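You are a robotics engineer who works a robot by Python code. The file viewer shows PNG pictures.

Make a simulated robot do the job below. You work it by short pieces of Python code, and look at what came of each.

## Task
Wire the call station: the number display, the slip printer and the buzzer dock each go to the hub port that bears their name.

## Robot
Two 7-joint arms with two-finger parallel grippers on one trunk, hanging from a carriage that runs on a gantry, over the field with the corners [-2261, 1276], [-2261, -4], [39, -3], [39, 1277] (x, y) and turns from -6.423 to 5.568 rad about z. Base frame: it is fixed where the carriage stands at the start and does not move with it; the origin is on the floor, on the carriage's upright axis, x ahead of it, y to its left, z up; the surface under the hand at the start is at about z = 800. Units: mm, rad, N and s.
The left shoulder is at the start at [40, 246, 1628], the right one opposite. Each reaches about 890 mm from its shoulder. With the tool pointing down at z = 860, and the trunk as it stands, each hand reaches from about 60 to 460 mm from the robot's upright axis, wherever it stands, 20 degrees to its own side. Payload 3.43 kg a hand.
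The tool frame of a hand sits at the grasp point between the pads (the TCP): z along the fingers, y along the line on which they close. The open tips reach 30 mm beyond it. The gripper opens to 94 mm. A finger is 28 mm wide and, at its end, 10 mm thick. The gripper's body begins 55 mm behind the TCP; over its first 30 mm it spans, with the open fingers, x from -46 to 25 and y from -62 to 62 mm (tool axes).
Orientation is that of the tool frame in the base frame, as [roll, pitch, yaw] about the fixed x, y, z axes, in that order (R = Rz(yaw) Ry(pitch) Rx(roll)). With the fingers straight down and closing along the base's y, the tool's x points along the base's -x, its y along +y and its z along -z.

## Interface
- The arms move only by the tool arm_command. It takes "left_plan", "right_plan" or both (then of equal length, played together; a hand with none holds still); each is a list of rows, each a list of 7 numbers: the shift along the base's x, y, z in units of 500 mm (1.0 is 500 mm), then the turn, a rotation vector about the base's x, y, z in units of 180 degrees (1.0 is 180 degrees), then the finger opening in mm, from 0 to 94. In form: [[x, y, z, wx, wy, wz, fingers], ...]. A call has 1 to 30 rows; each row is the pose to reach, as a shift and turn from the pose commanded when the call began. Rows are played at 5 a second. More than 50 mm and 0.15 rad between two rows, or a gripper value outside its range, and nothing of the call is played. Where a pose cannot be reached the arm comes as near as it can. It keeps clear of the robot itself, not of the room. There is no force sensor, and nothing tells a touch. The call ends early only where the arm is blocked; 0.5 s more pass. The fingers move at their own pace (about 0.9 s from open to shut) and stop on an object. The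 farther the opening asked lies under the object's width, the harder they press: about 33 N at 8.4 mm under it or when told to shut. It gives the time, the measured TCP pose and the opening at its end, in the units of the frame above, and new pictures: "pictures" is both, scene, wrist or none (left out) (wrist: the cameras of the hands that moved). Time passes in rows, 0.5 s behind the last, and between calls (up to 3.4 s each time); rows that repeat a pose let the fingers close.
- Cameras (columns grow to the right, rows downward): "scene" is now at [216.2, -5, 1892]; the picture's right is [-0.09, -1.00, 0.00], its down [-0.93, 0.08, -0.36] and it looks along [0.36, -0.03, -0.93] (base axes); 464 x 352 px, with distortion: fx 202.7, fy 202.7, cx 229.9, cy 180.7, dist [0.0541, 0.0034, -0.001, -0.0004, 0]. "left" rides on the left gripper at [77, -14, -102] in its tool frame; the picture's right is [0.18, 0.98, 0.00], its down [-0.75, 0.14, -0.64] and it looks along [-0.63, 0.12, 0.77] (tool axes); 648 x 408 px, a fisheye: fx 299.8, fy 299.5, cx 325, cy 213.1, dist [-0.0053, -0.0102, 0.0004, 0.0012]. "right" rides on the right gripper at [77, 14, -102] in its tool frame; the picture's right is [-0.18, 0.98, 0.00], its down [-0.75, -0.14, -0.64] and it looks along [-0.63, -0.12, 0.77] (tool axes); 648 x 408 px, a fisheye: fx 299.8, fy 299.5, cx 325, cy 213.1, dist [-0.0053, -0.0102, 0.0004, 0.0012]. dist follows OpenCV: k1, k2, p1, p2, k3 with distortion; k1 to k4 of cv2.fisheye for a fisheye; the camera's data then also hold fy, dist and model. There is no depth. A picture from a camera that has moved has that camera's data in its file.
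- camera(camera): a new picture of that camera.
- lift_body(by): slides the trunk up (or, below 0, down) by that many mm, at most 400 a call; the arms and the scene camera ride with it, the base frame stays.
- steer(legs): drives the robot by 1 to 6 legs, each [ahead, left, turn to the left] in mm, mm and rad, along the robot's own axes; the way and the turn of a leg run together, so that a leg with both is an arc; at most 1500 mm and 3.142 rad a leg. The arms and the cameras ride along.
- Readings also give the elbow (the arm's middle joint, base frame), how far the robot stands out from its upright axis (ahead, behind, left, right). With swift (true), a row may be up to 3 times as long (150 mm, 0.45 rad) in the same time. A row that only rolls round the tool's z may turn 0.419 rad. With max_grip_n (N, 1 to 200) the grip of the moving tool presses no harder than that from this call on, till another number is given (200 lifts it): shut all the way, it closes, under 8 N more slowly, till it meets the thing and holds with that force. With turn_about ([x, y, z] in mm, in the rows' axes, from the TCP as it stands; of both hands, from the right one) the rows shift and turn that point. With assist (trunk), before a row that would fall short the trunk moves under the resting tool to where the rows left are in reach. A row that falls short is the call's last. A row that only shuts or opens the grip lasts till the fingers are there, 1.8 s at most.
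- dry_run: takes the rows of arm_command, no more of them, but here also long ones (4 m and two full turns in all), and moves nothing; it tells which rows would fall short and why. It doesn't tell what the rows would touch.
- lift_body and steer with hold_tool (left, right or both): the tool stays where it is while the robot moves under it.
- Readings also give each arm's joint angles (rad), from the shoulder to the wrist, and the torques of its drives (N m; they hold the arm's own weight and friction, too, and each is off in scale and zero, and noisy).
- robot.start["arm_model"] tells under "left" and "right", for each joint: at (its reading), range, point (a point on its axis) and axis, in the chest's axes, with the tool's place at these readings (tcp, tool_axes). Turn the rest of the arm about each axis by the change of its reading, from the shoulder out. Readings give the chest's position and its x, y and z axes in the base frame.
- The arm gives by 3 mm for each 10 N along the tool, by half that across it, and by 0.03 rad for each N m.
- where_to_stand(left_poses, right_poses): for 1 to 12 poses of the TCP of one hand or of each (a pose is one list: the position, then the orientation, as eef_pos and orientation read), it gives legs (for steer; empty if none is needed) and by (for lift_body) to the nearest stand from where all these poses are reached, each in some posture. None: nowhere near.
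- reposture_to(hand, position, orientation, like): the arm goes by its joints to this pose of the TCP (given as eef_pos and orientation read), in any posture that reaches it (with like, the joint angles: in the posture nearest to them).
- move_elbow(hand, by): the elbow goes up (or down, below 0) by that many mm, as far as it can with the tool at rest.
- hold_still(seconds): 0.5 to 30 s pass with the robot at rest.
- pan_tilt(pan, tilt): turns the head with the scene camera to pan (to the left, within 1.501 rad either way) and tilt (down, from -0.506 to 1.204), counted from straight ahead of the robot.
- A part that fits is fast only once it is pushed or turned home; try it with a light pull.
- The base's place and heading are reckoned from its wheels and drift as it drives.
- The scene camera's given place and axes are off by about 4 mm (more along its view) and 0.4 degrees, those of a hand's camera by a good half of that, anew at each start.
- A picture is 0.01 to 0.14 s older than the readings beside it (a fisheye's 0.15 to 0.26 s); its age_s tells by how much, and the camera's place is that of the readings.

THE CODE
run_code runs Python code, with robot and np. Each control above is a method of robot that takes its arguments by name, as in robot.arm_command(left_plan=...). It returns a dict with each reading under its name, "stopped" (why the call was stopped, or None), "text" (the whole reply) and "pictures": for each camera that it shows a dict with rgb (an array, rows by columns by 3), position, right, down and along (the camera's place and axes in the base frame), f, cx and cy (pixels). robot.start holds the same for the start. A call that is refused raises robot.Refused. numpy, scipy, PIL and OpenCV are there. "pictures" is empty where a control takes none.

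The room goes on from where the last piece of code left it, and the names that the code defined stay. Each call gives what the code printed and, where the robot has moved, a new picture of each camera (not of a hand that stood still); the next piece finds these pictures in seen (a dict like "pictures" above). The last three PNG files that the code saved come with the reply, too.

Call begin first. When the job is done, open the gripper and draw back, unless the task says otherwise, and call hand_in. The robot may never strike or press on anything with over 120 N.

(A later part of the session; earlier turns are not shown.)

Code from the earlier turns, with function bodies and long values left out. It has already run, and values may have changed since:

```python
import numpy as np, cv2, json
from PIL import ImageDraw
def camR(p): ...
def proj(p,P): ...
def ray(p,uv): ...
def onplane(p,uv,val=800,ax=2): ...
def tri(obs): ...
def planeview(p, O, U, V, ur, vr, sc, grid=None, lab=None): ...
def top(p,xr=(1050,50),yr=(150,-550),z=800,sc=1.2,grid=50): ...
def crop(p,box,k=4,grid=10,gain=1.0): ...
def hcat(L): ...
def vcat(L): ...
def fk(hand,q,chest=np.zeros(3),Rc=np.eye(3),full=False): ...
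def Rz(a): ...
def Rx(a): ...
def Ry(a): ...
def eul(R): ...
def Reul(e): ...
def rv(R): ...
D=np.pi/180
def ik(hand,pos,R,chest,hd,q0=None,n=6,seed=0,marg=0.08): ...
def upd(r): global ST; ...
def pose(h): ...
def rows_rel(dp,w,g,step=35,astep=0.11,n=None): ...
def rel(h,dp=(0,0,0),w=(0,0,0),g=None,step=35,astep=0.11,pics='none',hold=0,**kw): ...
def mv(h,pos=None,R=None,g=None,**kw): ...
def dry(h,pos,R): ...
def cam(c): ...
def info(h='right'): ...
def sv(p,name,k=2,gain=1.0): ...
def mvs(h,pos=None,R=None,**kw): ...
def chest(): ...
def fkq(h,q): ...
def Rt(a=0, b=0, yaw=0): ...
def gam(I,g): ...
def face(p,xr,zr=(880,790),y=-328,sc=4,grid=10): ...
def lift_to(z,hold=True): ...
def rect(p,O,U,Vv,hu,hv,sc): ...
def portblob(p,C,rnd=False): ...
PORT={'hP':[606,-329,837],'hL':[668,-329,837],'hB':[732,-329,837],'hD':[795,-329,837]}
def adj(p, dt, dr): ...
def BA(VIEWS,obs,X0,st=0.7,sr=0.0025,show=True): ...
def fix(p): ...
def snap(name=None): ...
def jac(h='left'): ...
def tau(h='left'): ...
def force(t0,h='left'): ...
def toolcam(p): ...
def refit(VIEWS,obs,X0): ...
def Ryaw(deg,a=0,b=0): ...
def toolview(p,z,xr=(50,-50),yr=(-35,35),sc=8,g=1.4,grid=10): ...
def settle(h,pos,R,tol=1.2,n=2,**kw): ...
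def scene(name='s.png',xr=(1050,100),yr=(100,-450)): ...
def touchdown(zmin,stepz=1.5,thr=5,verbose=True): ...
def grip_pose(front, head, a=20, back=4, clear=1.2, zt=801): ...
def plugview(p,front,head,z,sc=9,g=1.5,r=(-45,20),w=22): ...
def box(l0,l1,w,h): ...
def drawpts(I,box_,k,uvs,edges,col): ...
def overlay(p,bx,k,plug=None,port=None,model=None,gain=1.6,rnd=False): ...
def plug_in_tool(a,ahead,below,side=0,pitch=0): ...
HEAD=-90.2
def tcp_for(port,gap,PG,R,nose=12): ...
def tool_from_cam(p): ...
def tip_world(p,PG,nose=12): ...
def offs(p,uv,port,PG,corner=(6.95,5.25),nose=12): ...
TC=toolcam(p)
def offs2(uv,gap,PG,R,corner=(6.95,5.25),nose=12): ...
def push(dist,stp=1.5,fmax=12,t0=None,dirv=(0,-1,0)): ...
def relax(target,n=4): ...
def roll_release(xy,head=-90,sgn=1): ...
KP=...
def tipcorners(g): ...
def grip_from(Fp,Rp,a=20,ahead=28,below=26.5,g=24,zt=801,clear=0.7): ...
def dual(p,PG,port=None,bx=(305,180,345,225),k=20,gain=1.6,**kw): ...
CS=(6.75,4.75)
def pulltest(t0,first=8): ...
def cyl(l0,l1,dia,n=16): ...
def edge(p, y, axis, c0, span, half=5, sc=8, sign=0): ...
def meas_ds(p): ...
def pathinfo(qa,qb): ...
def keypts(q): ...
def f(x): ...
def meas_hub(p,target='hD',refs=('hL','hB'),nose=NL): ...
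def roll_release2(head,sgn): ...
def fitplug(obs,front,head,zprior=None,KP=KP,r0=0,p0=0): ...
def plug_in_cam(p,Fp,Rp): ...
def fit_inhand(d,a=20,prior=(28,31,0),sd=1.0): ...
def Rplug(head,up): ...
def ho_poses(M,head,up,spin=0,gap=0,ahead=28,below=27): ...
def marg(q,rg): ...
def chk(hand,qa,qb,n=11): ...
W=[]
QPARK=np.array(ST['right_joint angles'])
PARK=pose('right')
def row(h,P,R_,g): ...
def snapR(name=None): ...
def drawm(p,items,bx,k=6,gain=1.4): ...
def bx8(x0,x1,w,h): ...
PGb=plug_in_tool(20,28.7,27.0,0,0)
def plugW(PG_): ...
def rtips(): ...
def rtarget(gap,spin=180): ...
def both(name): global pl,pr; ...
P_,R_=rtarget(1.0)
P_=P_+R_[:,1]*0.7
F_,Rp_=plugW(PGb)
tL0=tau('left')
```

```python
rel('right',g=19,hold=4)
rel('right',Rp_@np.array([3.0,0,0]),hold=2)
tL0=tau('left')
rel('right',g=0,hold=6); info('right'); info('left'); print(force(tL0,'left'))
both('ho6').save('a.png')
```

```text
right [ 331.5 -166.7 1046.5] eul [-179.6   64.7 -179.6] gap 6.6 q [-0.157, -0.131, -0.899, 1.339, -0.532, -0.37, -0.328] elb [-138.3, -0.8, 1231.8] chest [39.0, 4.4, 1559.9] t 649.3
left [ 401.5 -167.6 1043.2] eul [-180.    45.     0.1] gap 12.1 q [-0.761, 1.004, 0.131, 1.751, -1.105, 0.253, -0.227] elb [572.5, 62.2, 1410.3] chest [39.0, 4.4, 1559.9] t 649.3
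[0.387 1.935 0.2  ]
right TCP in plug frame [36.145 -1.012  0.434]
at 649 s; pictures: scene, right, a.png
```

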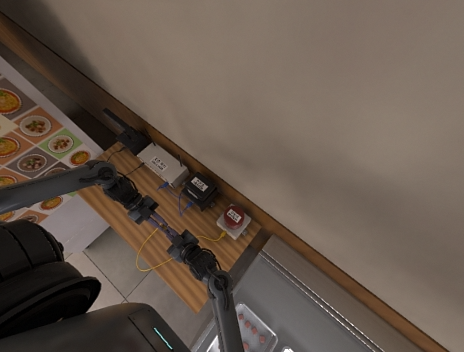

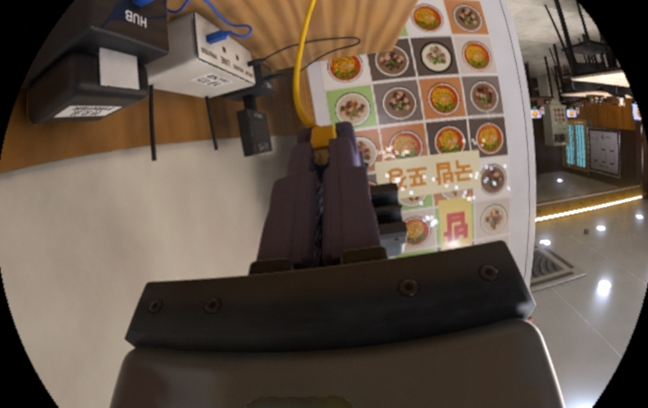

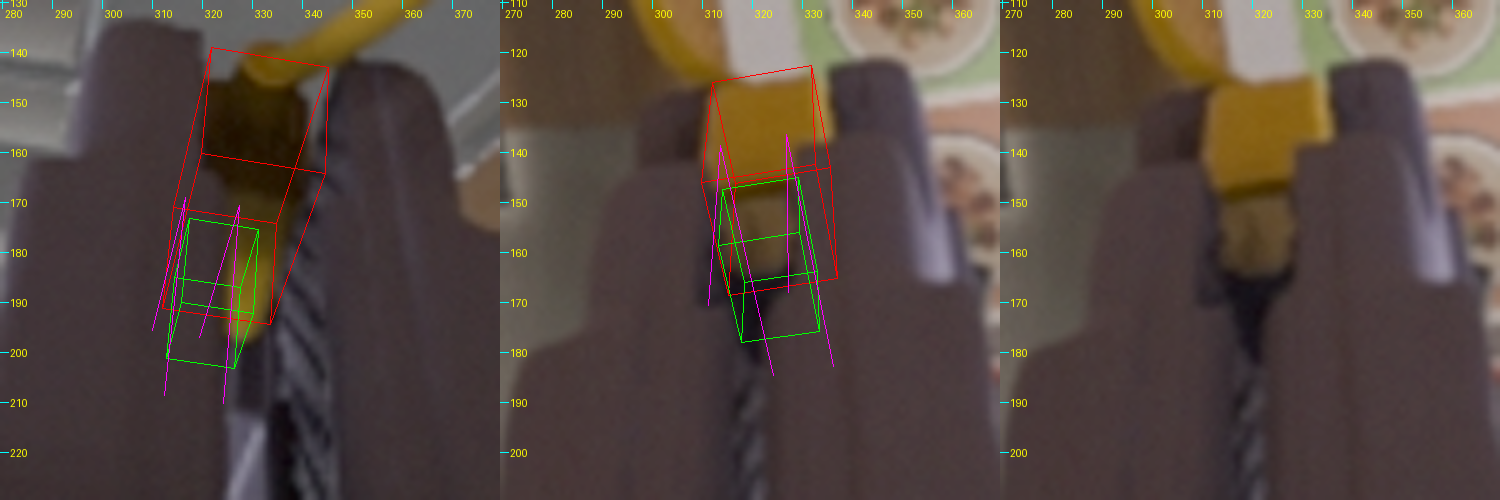

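```python
tL0=tau('left')
rel('right',Rp_@np.array([4.0,0,0]),hold=2); print(Rp_.T@force(tL0,'left')); info('right'); info('left')
i1=both('ho7')
rel('right',Rp_@np.array([-4.0,0,0]),hold=2); print(Rp_.T@force(tL0,'left')); info('right'); info('left')
i2=both('ho8')
vcat([i1,i2]).save('a.png')
```

```text
[-6.255  1.05  -0.631]
right [ 328.2 -166.1 1047.7] eul [-179.7   64.4 -179.7] gap 6.6 q [-0.162, -0.126, -0.899, 1.351, -0.532, -0.379, -0.323] elb [-140.5, -0.0, 1227.3] chest [39.0, 4.4, 1559.9] t 650.0
left [ 398.7 -164.8 1043.9] eul [179.9  45.2  -0.1] gap 12.1 q [-0.761, 1.002, 0.129, 1.754, -1.107, 0.255, -0.225] elb [572.1, 62.6, 1409.0] chest [39.0, 4.4, 1559.9] t 650.0
right TCP in plug frame [36.705  1.295  0.412]
[-1.548  0.609  0.809]
right [ 331.  -165.4 1047.6] eul [-179.6   64.6 -179.8] gap 6.6 q [-0.159, -0.129, -0.901, 1.342, -0.531, -0.372, -0.326] elb [-139.8, 0.8, 1228.6] chest [38.9, 4.4, 1559.9] t 650.7
left [ 400.2 -166.6 1044.3] eul [179.8  45.1   0.1] gap 12.1 q [-0.761, 1.004, 0.129, 1.751, -1.107, 0.255, -0.229] elb [573.6, 60.1, 1407.4] chest [38.9, 4.4, 1559.9] t 650.7
right TCP in plug frame [35.34  -1.437  0.584]
at 651 s; pictures: scene, a.png
```

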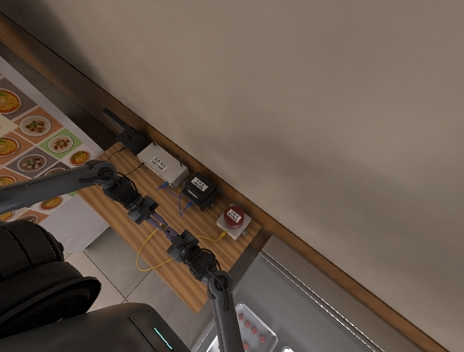

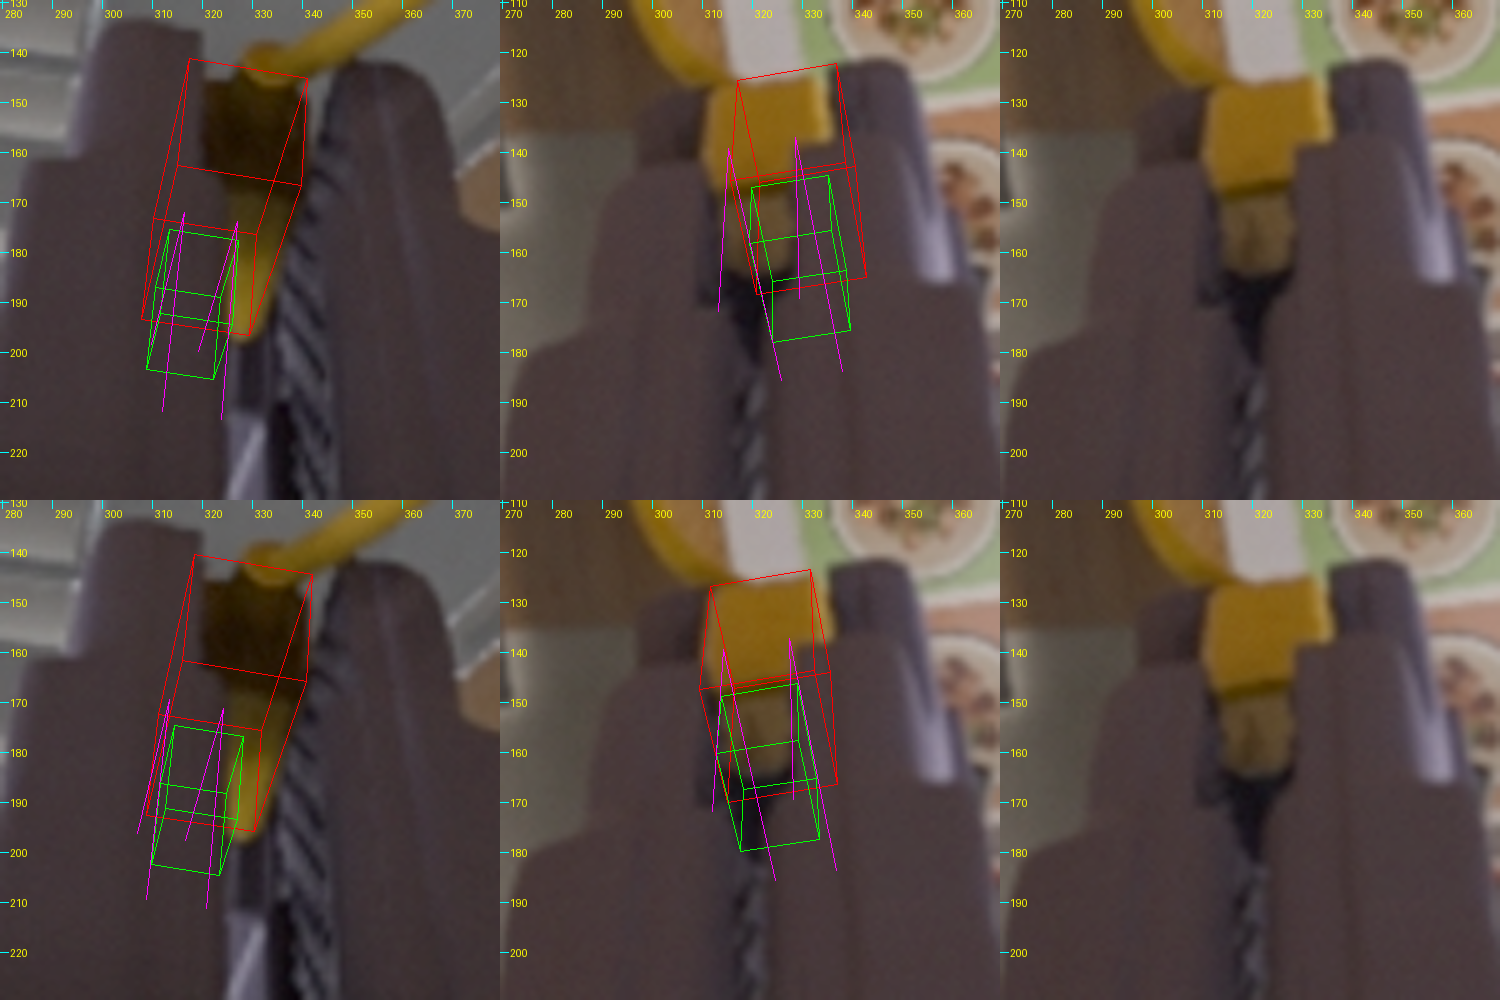

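```python
rel('left',g=34,hold=5)
rel('left',Rp_@np.array([-3,0,0]),hold=1)
ims=[]
pl=snap('ho9'); ims.append(crop(pl,(270,110,400,240),4,10,1.4))
zr=pose('right')[1][:,2]
for k in range(2):
    rel('right',w=zr*45*D,astep=0.09,hold=2)
    pl=snap('ho10'); ims.append(crop(pl,(270,110,400,240),4,10,1.4)); info('right')
info('left')
pr=snapR('ho10r')
hcat(ims).save('a.png')
```

```text
right [ 330.1 -165.7 1047.6] eul [124.   40.2 113. ] gap 6.6 q [-0.185, -0.14, -0.873, 1.347, -0.536, -0.384, 0.422] elb [-136.5, 7.2, 1229.5] chest [39.0, 4.5, 1560.0] t 655.5
right [ 330.1 -166.1 1049. ] eul [115.5   0.2  89.5] gap 6.6 q [-0.187, -0.145, -0.867, 1.344, -0.538, -0.386, 1.206] elb [-134.7, 6.7, 1231.0] chest [39.0, 4.5, 1559.9] t 657.9
left [ 403.6 -165.8 1042.7] eul [-179.9   45.     0.1] gap 33.9 q [-0.757, 1.009, 0.126, 1.74, -1.108, 0.258, -0.234] elb [576.1, 61.6, 1406.6] chest [39.0, 4.5, 1559.9] t 657.9
at 658 s; pictures: scene, right, left, a.png
```

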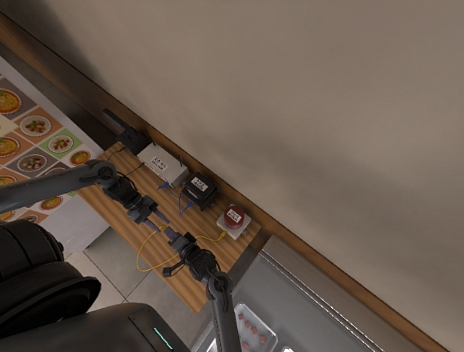

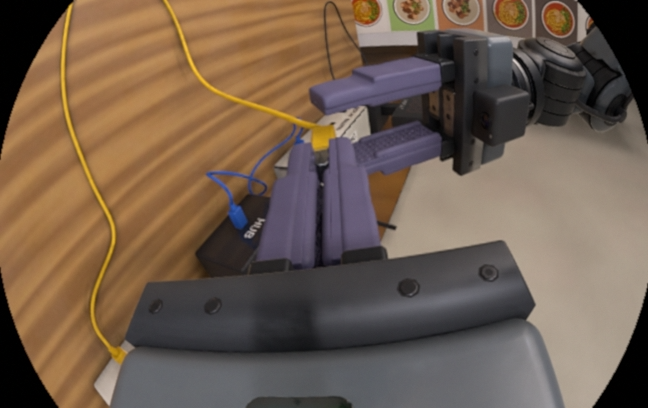

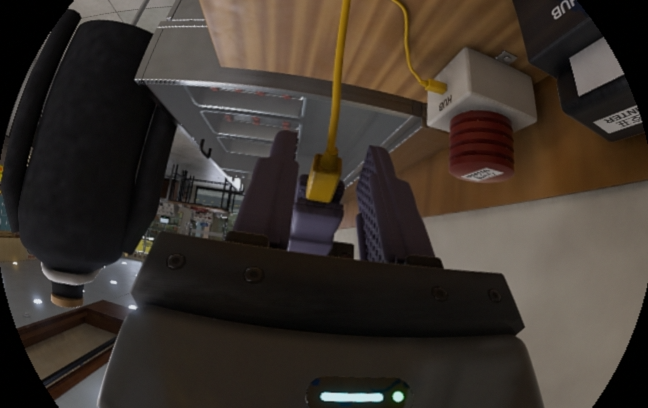

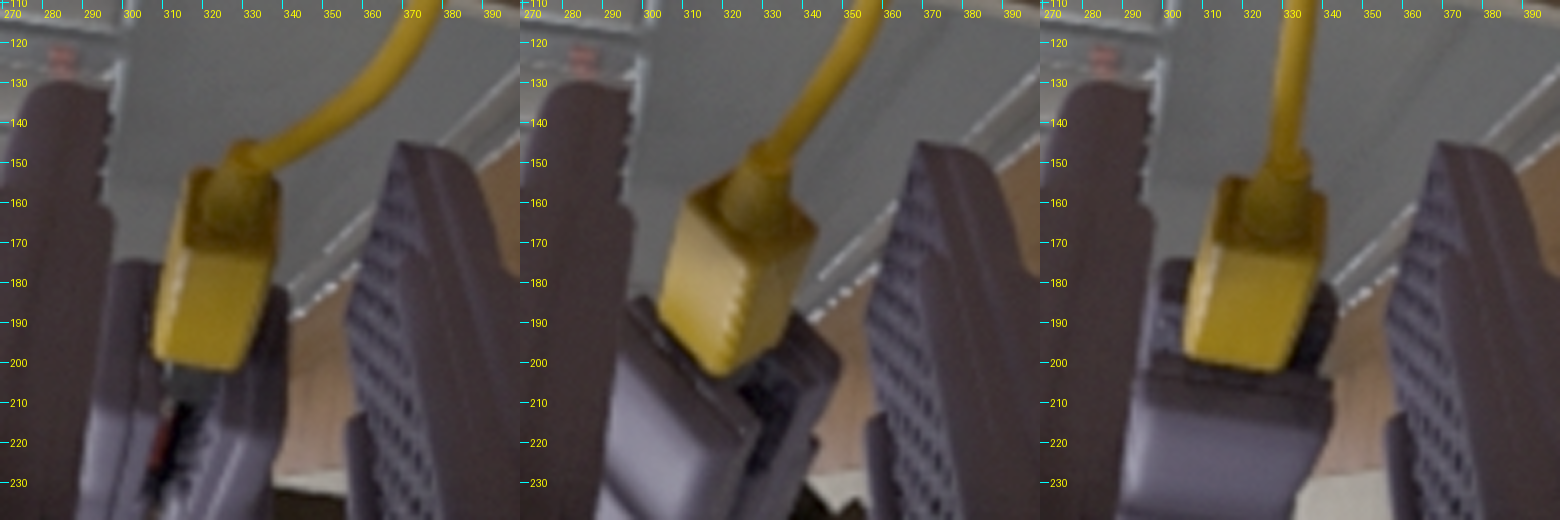

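```python
print(KP)
pl=snap('ho11')
hcat([crop(pl,(290,140,360,215),10,5,1.4),crop(pr,(290,80,400,190),7,10,1.2)]).save('a.png')
```

```text
{'RL': [-27, -6.8, 5.8], 'RR': [-27, 6.8, 5.8], 'FL': [0, -6.8, 5.8], 'FR': [0, 6.8, 5.8], 'BRL': [-27, -6.8, -5.8], 'BRR': [-27, 6.8, -5.8], 'NL': [10.8, -5.8, 4], 'NR': [10.8, 5.8, 4]}
at 658 s; pictures: a.png
```

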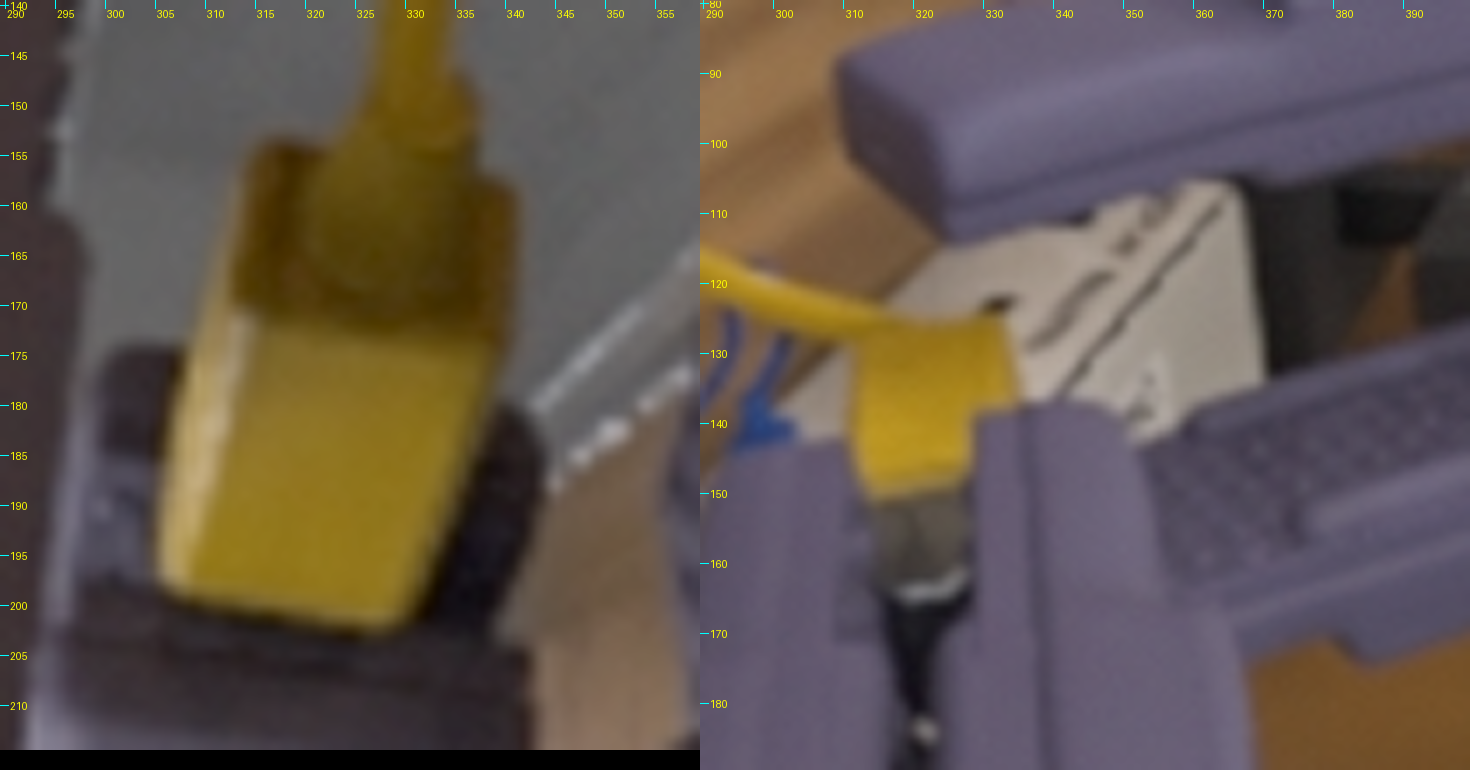

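```python
d={'RL':(312.7,170.5),'RR':(340.3,174.5),'FL':(306.0,199.5),'FR':(330.5,203.0),'BRL':(314.3,153.0),'BRR':(341.5,157.5)}
x=fit_inhand(d,prior=(32,26.5,-0.5),sd=1.5)
x=fit_inhand(d,prior=(32,26.5,-0.5),sd=5)
for nm,PGx in (('ref',plug_in_tool(20,28,27.3,-0.6)),):
    print({k:np.round(proj(TC,PGx[0]+PGx[1]@np.array(KP[k])),1) for k in KP})
# from readings
P_,R_=pose('right'); PLn,RLn=pose('left'); Fr=P_+R_[:,2]*35.8
print((Rp_.T@(Fr-PLn)))
```

```text
[33.933 24.523 -0.65   0.326] 8.763284120195651
[34.328 24.723 -0.606  0.074] 5.522751868895268
{'RL': array([315.2, 158.2]), 'RR': array([343.3, 162.9]), 'FL': array([308. , 189.6]), 'FR': array([332.4, 193.3]), 'BRL': array([317.3, 140.7]), 'BRR': array([344. , 145.3]), 'NL': array([307.7, 197.5]), 'NR': array([327.3, 200.5])}
[ 33.463   0.63  -25.656]
at 658 s; pictures: none, as the robot has not moved
```

```python
tR0=tau('right')
rel('left',Rp_@np.array([4.5,-0.4,1.5]),g=24,hold=3)
pl=snap('ho12'); info('left'); info('right'); print(force(tR0,'right'))
I=crop(pl,(290,130,360,205),10,5,1.4); Dr=ImageDraw.Draw(I)
PGx=plug_in_tool(20,29.3,27.0,-0.1)
for k in KP:
    u,v=(proj(TC,PGx[0]+PGx[1]@np.array(KP[k]))-[290,130]+.5)*10; Dr.ellipse([u-3,v-3,u+3,v+3],outline=(255,0,0))
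I.save('a.png')
```

```text
left [ 402.  -166.1 1045.3] eul [-179.9   45.     0.1] gap 23.6 q [-0.768, 1.007, 0.136, 1.758, -1.107, 0.253, -0.223] elb [573.4, 61.7, 1410.6] chest [39.0, 4.4, 1559.9] t 658.7
right [ 330.  -166.2 1049. ] eul [115.5   0.3  89.5] gap 6.6 q [-0.187, -0.145, -0.867, 1.344, -0.538, -0.386, 1.206] elb [-134.6, 7.1, 1230.4] chest [39.0, 4.4, 1559.9] t 658.7
[-1.77  -0.555  0.694]
at 659 s; pictures: scene, left, a.png
```

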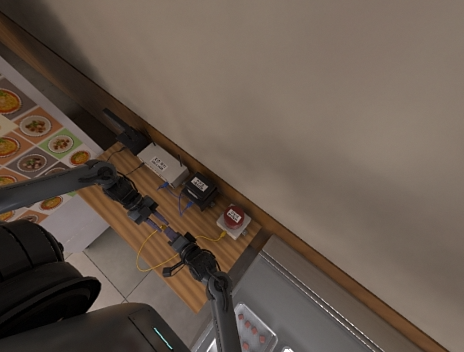

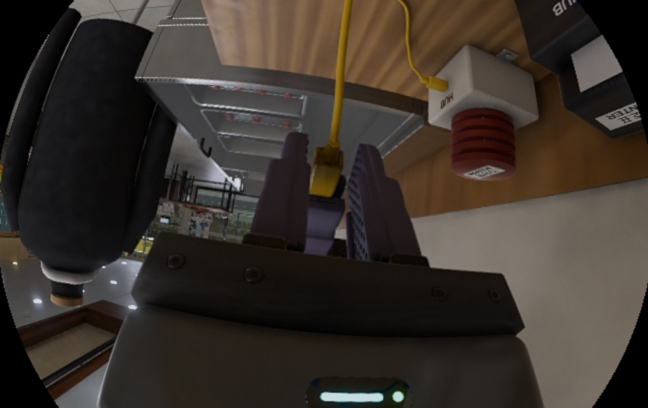

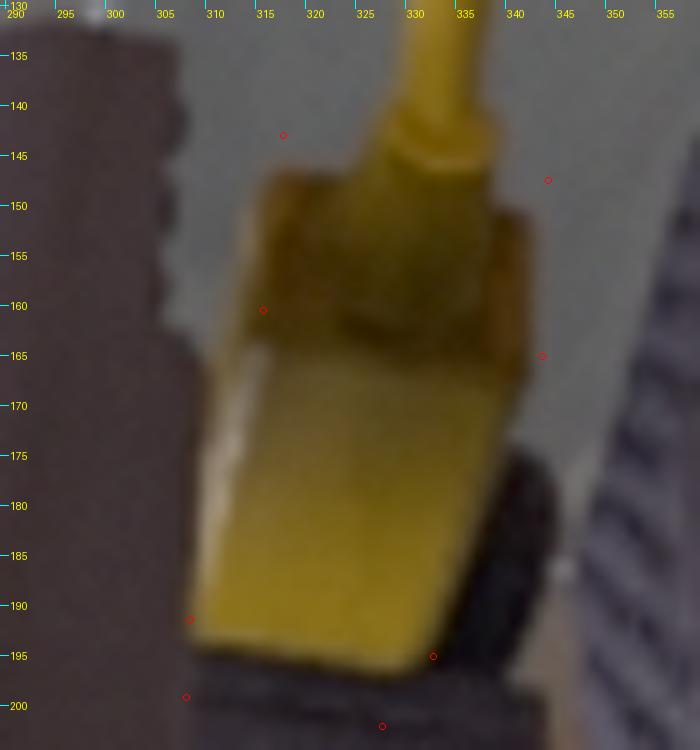

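```python
rel('left',Rp_@np.array([1.5,0,0]),hold=2)
tR0=tau('right')
rel('left',g=0,hold=6)
pl=snap('ho13'); info('left'); info('right'); print(force(tR0,'right'))
pr=snapR('ho13r')
hcat([crop(pl,(290,130,360,205),10,5,1.6),crop(pr,(290,80,400,190),7,10,1.2)]).save('a.png')
```

```text
left [ 400.3 -165.5 1046. ] eul [-179.9   44.9   -0.1] gap 13.7 q [-0.766, 1.005, 0.133, 1.761, -1.107, 0.25, -0.222] elb [573.4, 61.7, 1410.6] chest [39.0, 4.4, 1559.9] t 661.4
right [ 330.  -166.4 1049. ] eul [115.5   0.3  89.5] gap 6.6 q [-0.187, -0.145, -0.867, 1.344, -0.538, -0.386, 1.206] elb [-134.2, 7.5, 1228.1] chest [39.0, 4.4, 1559.9] t 661.4
[ 0.234  1.452 -0.024]
at 661 s; pictures: scene, left, a.png
```

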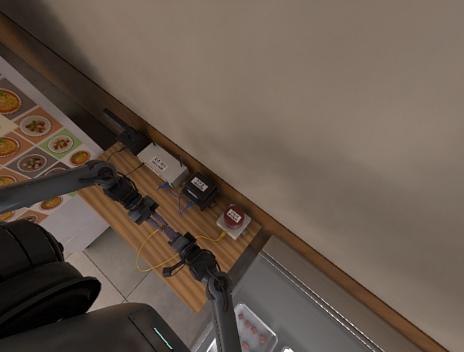

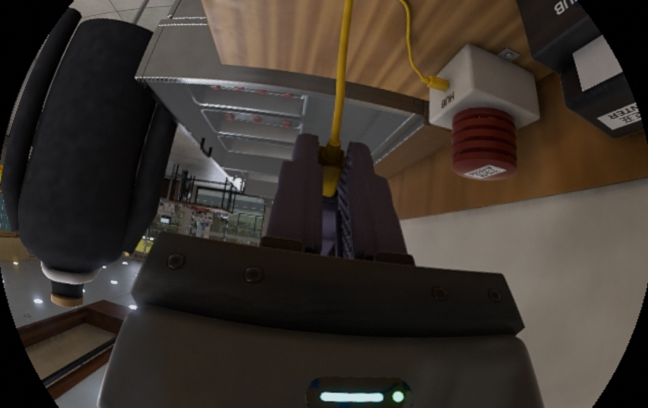

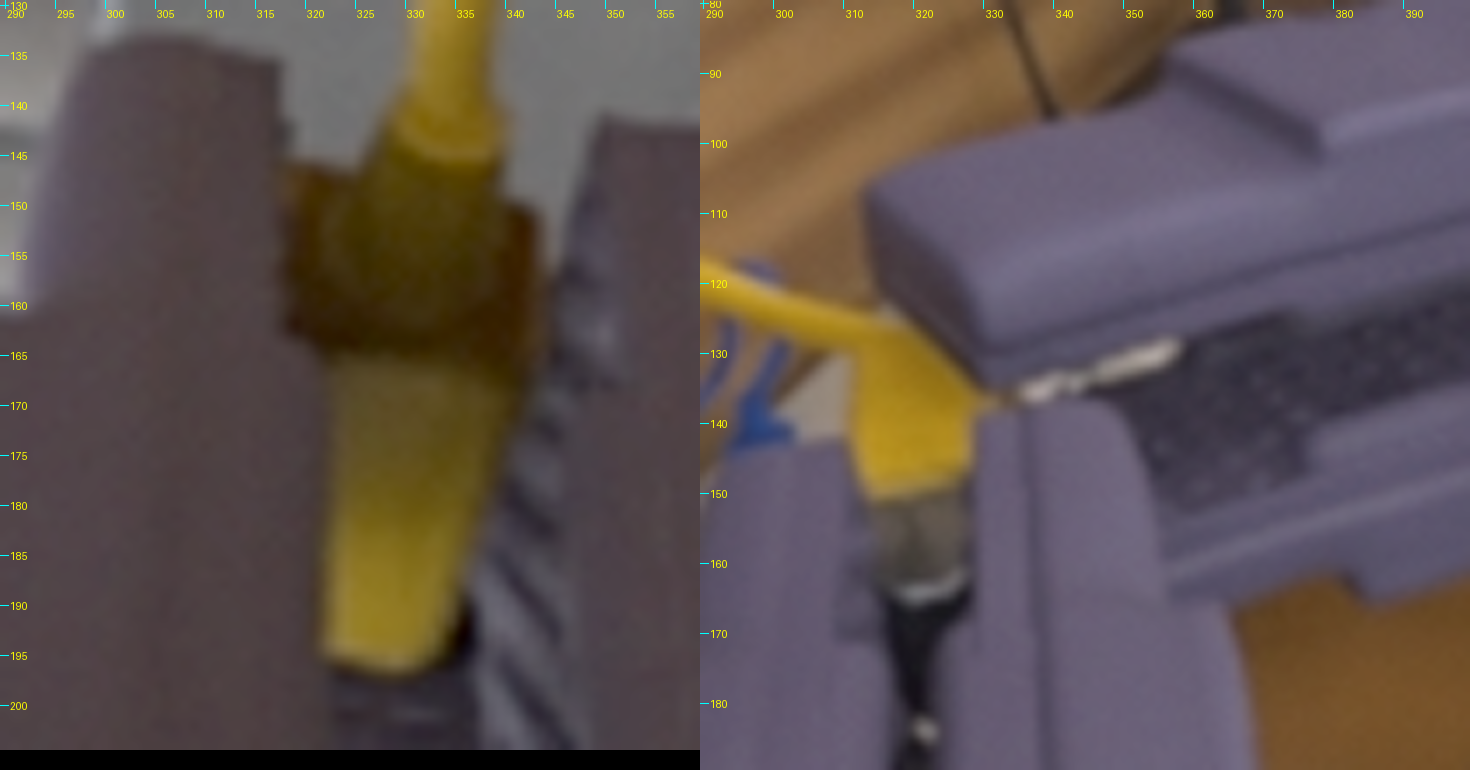

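```python
rel('right',g=30,hold=5)
rel('right',Rp_@np.array([25,0,0]),step=8,hold=2)
pl=snap('ho14'); pr=snapR('ho14r'); info('left'); info('right')
hcat([crop(pl,(295,135,360,215),10,5,1.6),crop(pr,(290,80,400,160),10,10,1.2)]).save('a.png')
```

```text
left [ 400.3 -165.8 1045.9] eul [-180.    45.     0.1] gap 13.7 q [-0.766, 1.005, 0.134, 1.761, -1.107, 0.25, -0.22] elb [573.4, 61.7, 1410.6] chest [39.0, 4.4, 1559.9] t 664.8
right [ 307.  -166.5 1057.4] eul [115.5   0.3  89.5] gap 29.8 q [-0.216, -0.089, -0.846, 1.449, -0.578, -0.417, 1.239] elb [-152.7, 14.9, 1229.5] chest [39.0, 4.4, 1559.9] t 664.8
at 665 s; pictures: scene, right, a.png
```

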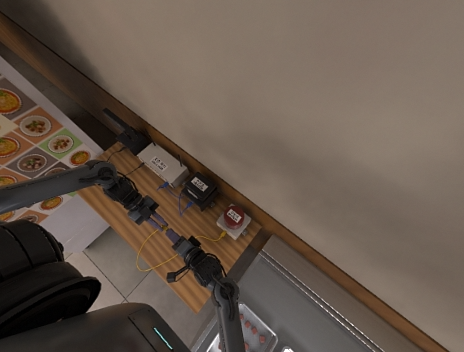

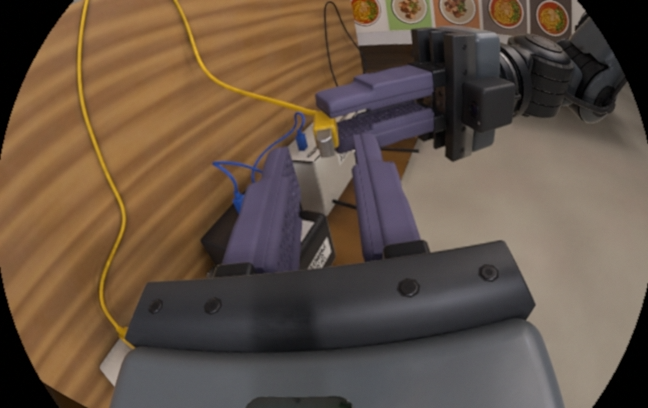

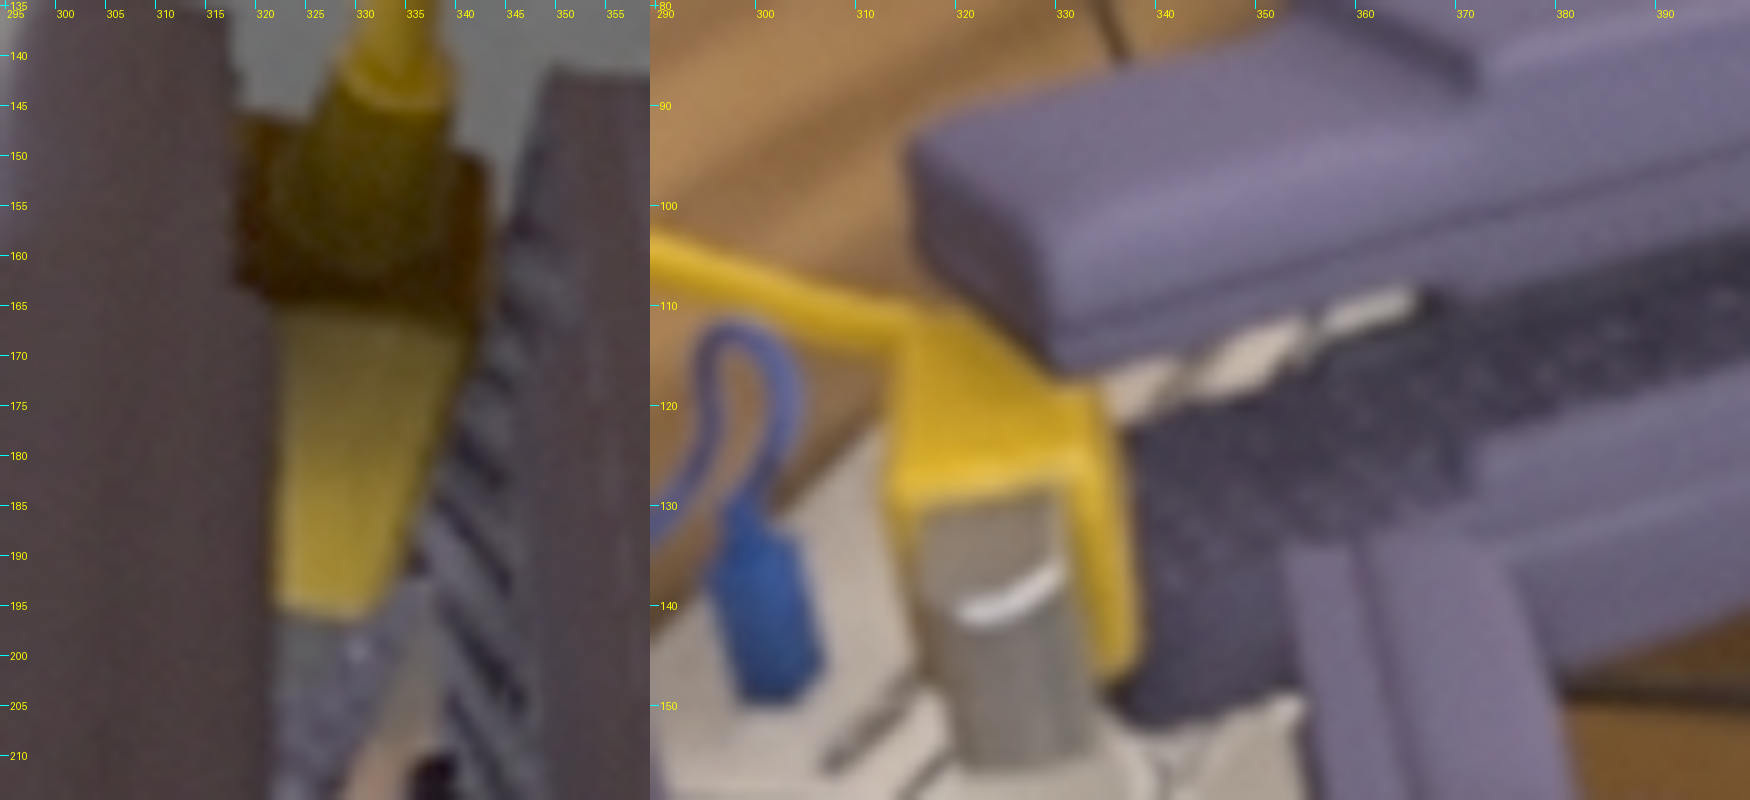

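```python
rel('right',Rp_@np.array([110,0,0]),step=25)
rel('right',w=-pose('right')[1][:,2]*90*D,astep=0.13)
info('right')
for P,R_,q in (W[1],W[0],(PARK[0],PARK[1],QPARK)):
    r=upd(robot.reposture_to(hand='right',position=[float(v) for v in P],orientation=[float(v) for v in eul(R_)],like=[float(v) for v in q]))
    info('right')
    if r.get('stopped'): break
info('left')
```

```text
right [ 209.4 -165.9 1103.5] eul [-178.4   64.2 -179.3] gap 29.8 q [-0.058, 0.326, -1.072, 1.864, -0.496, -0.38, 0.075] elb [-288.4, -30.6, 1228.4] chest [39.0, 4.5, 1559.9] t 669.2
right [-250.6 -218.9 1030.9] eul [179.9   0.2  90.1] gap 29.8 q [-0.597, -0.161, 0.234, 2.15, -0.134, -1.531, -0.152] elb [-160.2, 128.9, 1265.6] chest [39.0, 4.4, 1560.0] t 671.9
right [-600.5 -199.9 1099.3] eul [-179.9   19.8   30.1] gap 29.8 q [0.042, -0.098, 1.234, 1.899, 0.061, -1.48, -0.267] elb [-200.8, -63.4, 1221.0] chest [39.0, 4.4, 1560.0] t 674.2
right [-949.7 -200.5 1575.3] eul [  -1.7   85.3 -171.7] gap 29.8 q [0.066, 0.857, 1.19, 1.412, 0.108, -0.609, 0.15] elb [-481.6, -58.8, 1362.1] chest [39.0, 4.4, 1560.1] t 676.9
left [ 400.5 -165.9 1045.9] eul [-180.    44.8    0.1] gap 13.6 q [-0.766, 1.005, 0.133, 1.759, -1.107, 0.25, -0.22] elb [573.4, 61.7, 1410.6] chest [39.0, 4.4, 1560.1] t 676.9
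at 677 s; pictures: scene, right
```

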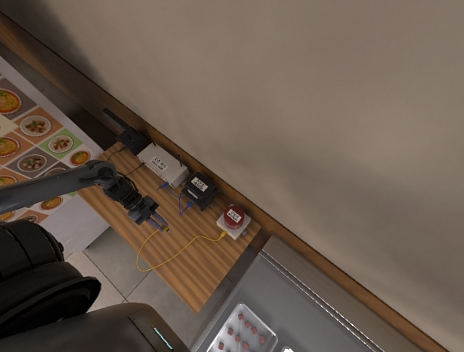

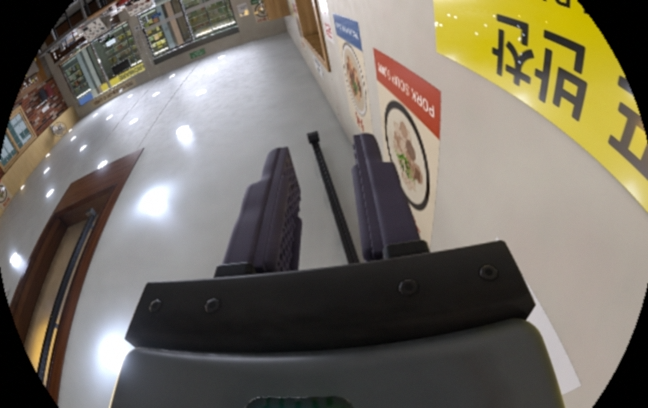

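```python
mvs('left',[560,-200,1030],Ryaw(-135,30),step=20,astep=0.08)
mvs('left',[715,-200,970],Ryaw(-90,20),step=20,astep=0.08); info('left')
lift_to(1420); info('left')
print(PORT)
pl=snap('hb0')
hcat([crop(pl,(295,135,360,215),10,5,1.6),scene()]).save('a.png')
```

```text
mv err [ 0.2 -3.1  0.6] [-0.006 -0.009  0.002]
left [ 714.8 -196.9  969.4] eul [-179.5   19.7   90.1] gap 13.7 q [-0.62, 0.813, 0.464, 1.145, -0.846, -0.129, 0.576] elb [542.7, 67.6, 1361.5] chest [39.4, 2.8, 1560.2] t 682.3
left [ 713.1 -196.5  969.1] eul [-179.7   19.7   90.2] gap 13.6 q [-0.93, 0.827, 0.894, 1.555, -1.115, -0.188, 0.84] elb [551.6, 120.8, 1277.8] chest [39.6, 4.9, 1419.6] t 685.2
{'hP': array([ 606.343, -326.815,  839.81 ]), 'hL': array([ 668.533, -327.149,  839.808]), 'hB': array([ 730.757, -327.501,  839.486]), 'hD': array([ 793.126, -327.658,  839.478]), 'pr': array([ 433.3, -326.8,  839.8]), 'dk': array([ 208.8, -325.8,  839.7]), 'ds': array([ 951. , -328.3,  837.3])}
at 685 s; pictures: scene, right, left, a.png
```

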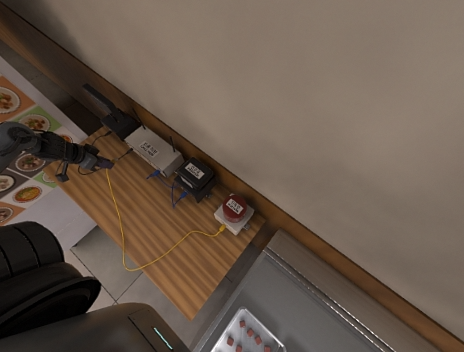

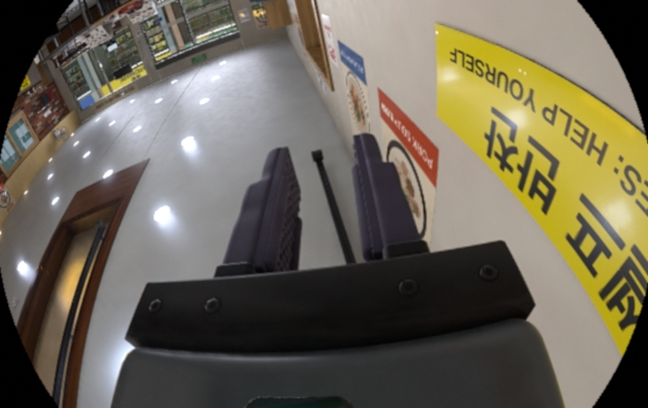

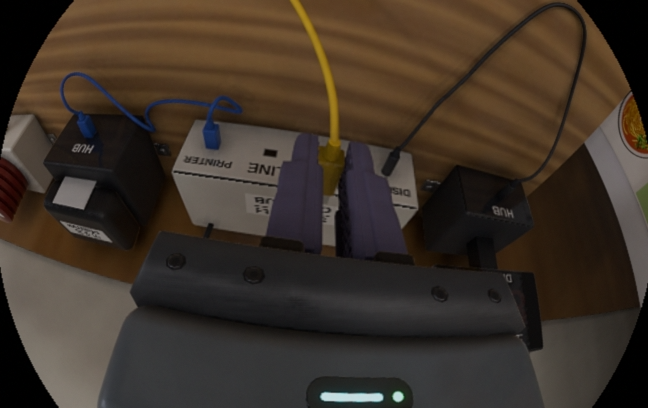

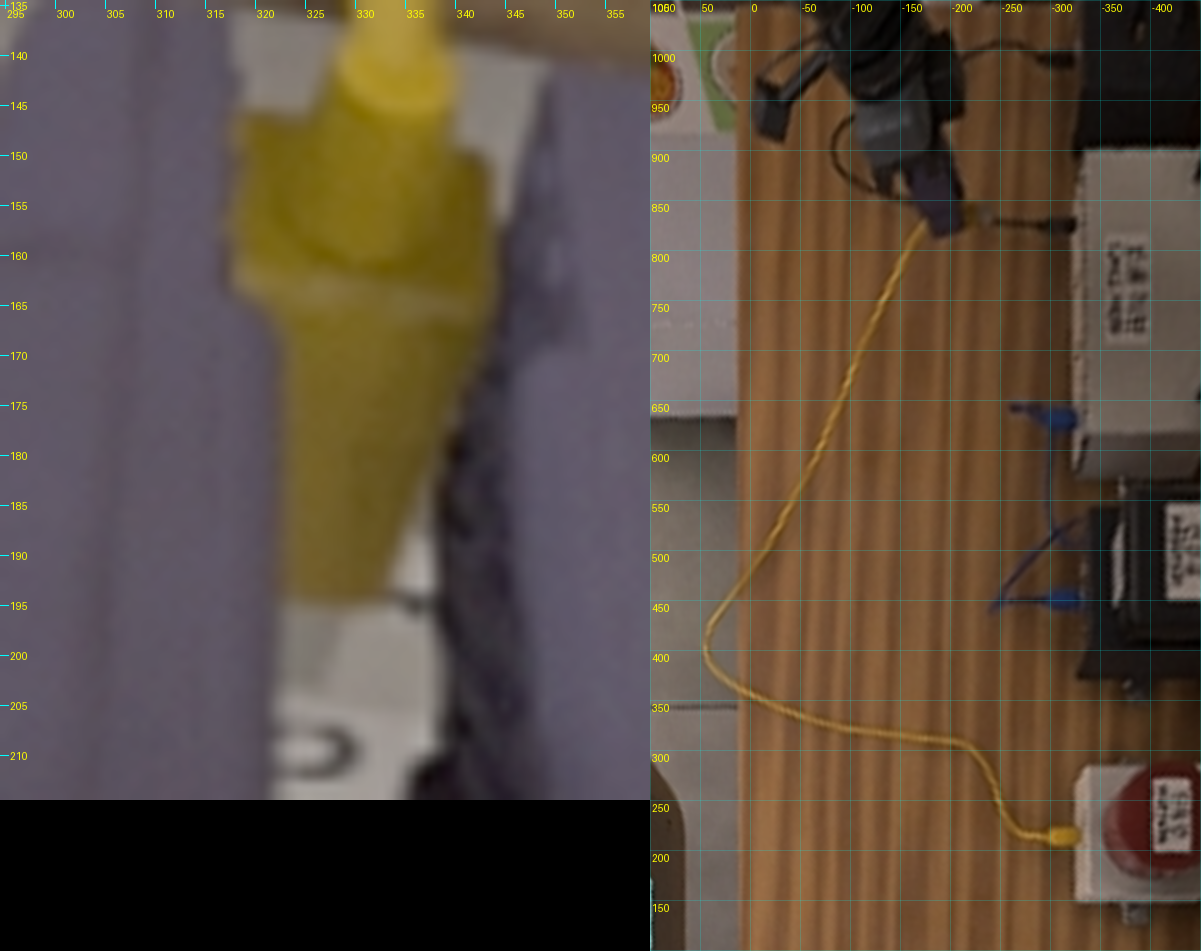

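```python
PG=plug_in_tool(20,29.2,27.0,-0.6,0)
R=Ryaw(HEAD,20)
T=tcp_for(PORT['hB'],15,PG,R); print(T)
mvs('left',T+[0,25,25],R,step=20)
settle('left',T,R,step=8); info('left')
p=snap('hb1')
hcat([dual(p,PG,PORT['hB'],bx=(305,180,345,230),k=14),crop(p,(180,110,480,280),2,20,1.2)]).save('a.png')
```

```text
[ 731.501 -271.304  866.486]
left [ 731.  -271.7  868.4] eul [179.7  19.7  89.3] gap 13.6 q [-0.429, 0.904, 0.408, 1.096, -0.942, -0.204, 0.632] elb [558.6, 19.2, 1227.2] chest [39.6, 4.9, 1419.3] t 689.0
at 689 s; pictures: scene, left, a.png
```

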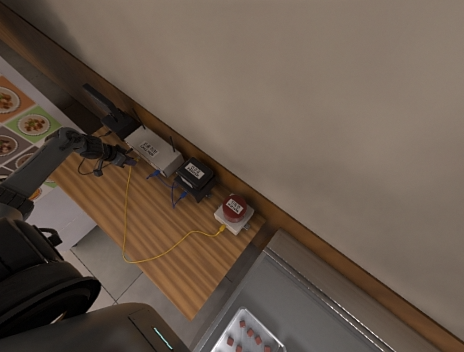

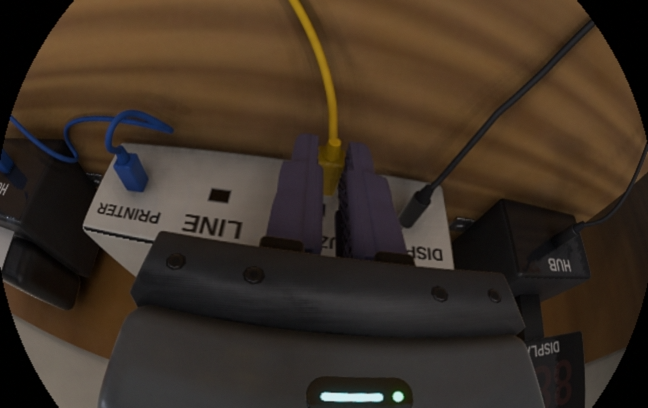

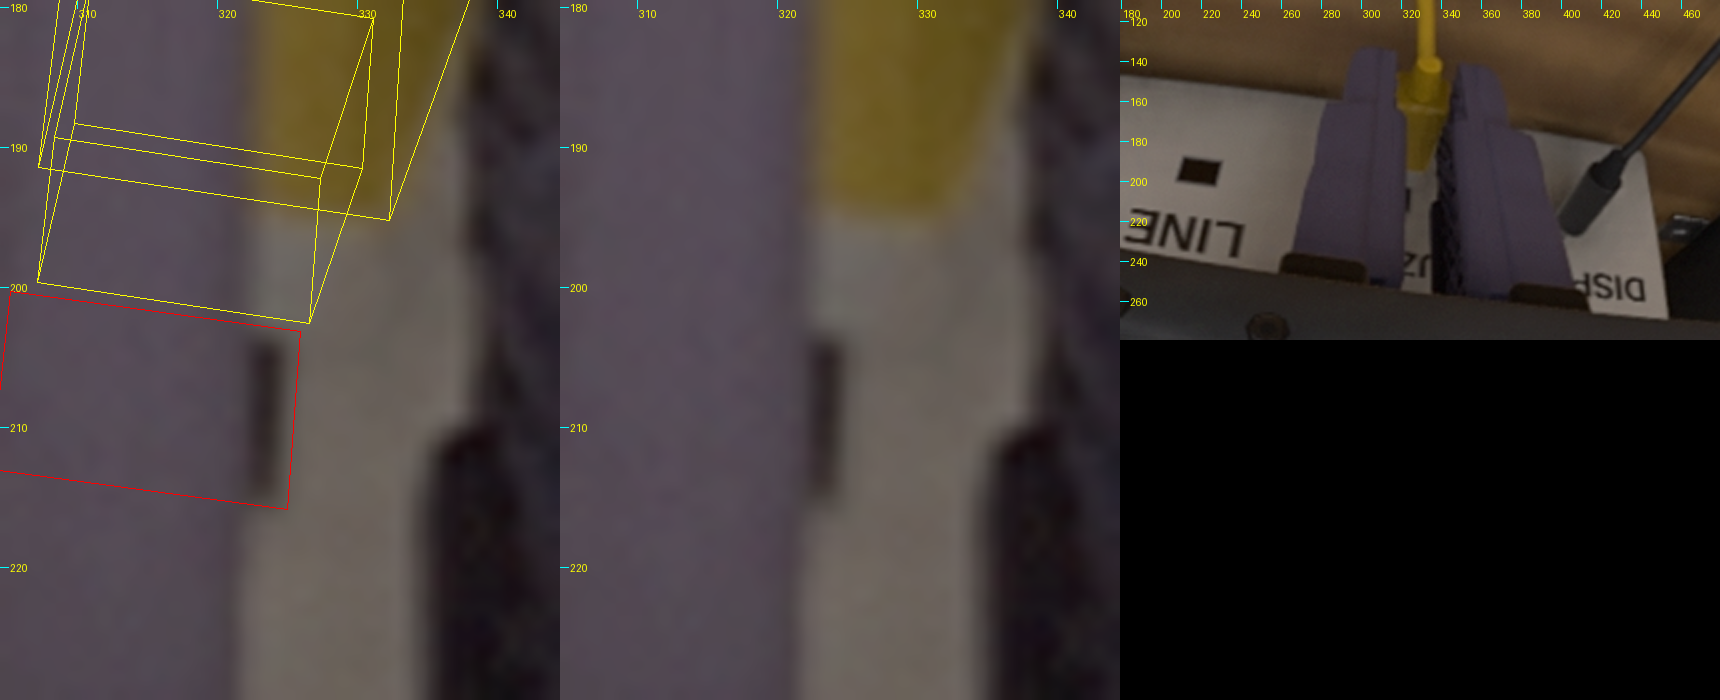

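```python
o=offs2((324.2,215.7),14.6,PG,pose('left')[1],CS); print(o)
rel('left',[o[0]-0.3,-10.5,o[2]],w=rv(R@pose('left')[1].T)*0.7,step=4,hold=2); info('left')
p=snap('hb2')
hcat([dual(p,PG,PORT['hB'],bx=(305,180,345,230),k=14),crop(p,(180,110,480,280),2,20,1.2)]).save('a.png')
print(portblob(p,PORT['hL']), tip_world(p,PG,12))
```

```text
[  0.003 -14.6    -0.346]
left [ 730.7 -280.1  865.9] eul [-179.9   19.9   90. ] gap 13.6 q [-0.387, 0.906, 0.386, 1.073, -0.946, -0.209, 0.639] elb [560.7, 12.9, 1223.6] chest [39.7, 5.0, 1419.3] t 690.1
(array([ 668.916, -327.149,  839.811]), np.float64(13.6), np.float64(9.4), np.float64(125.04)) [ 730.45  -322.543  840.694]
at 690 s; pictures: scene, left, a.png
```

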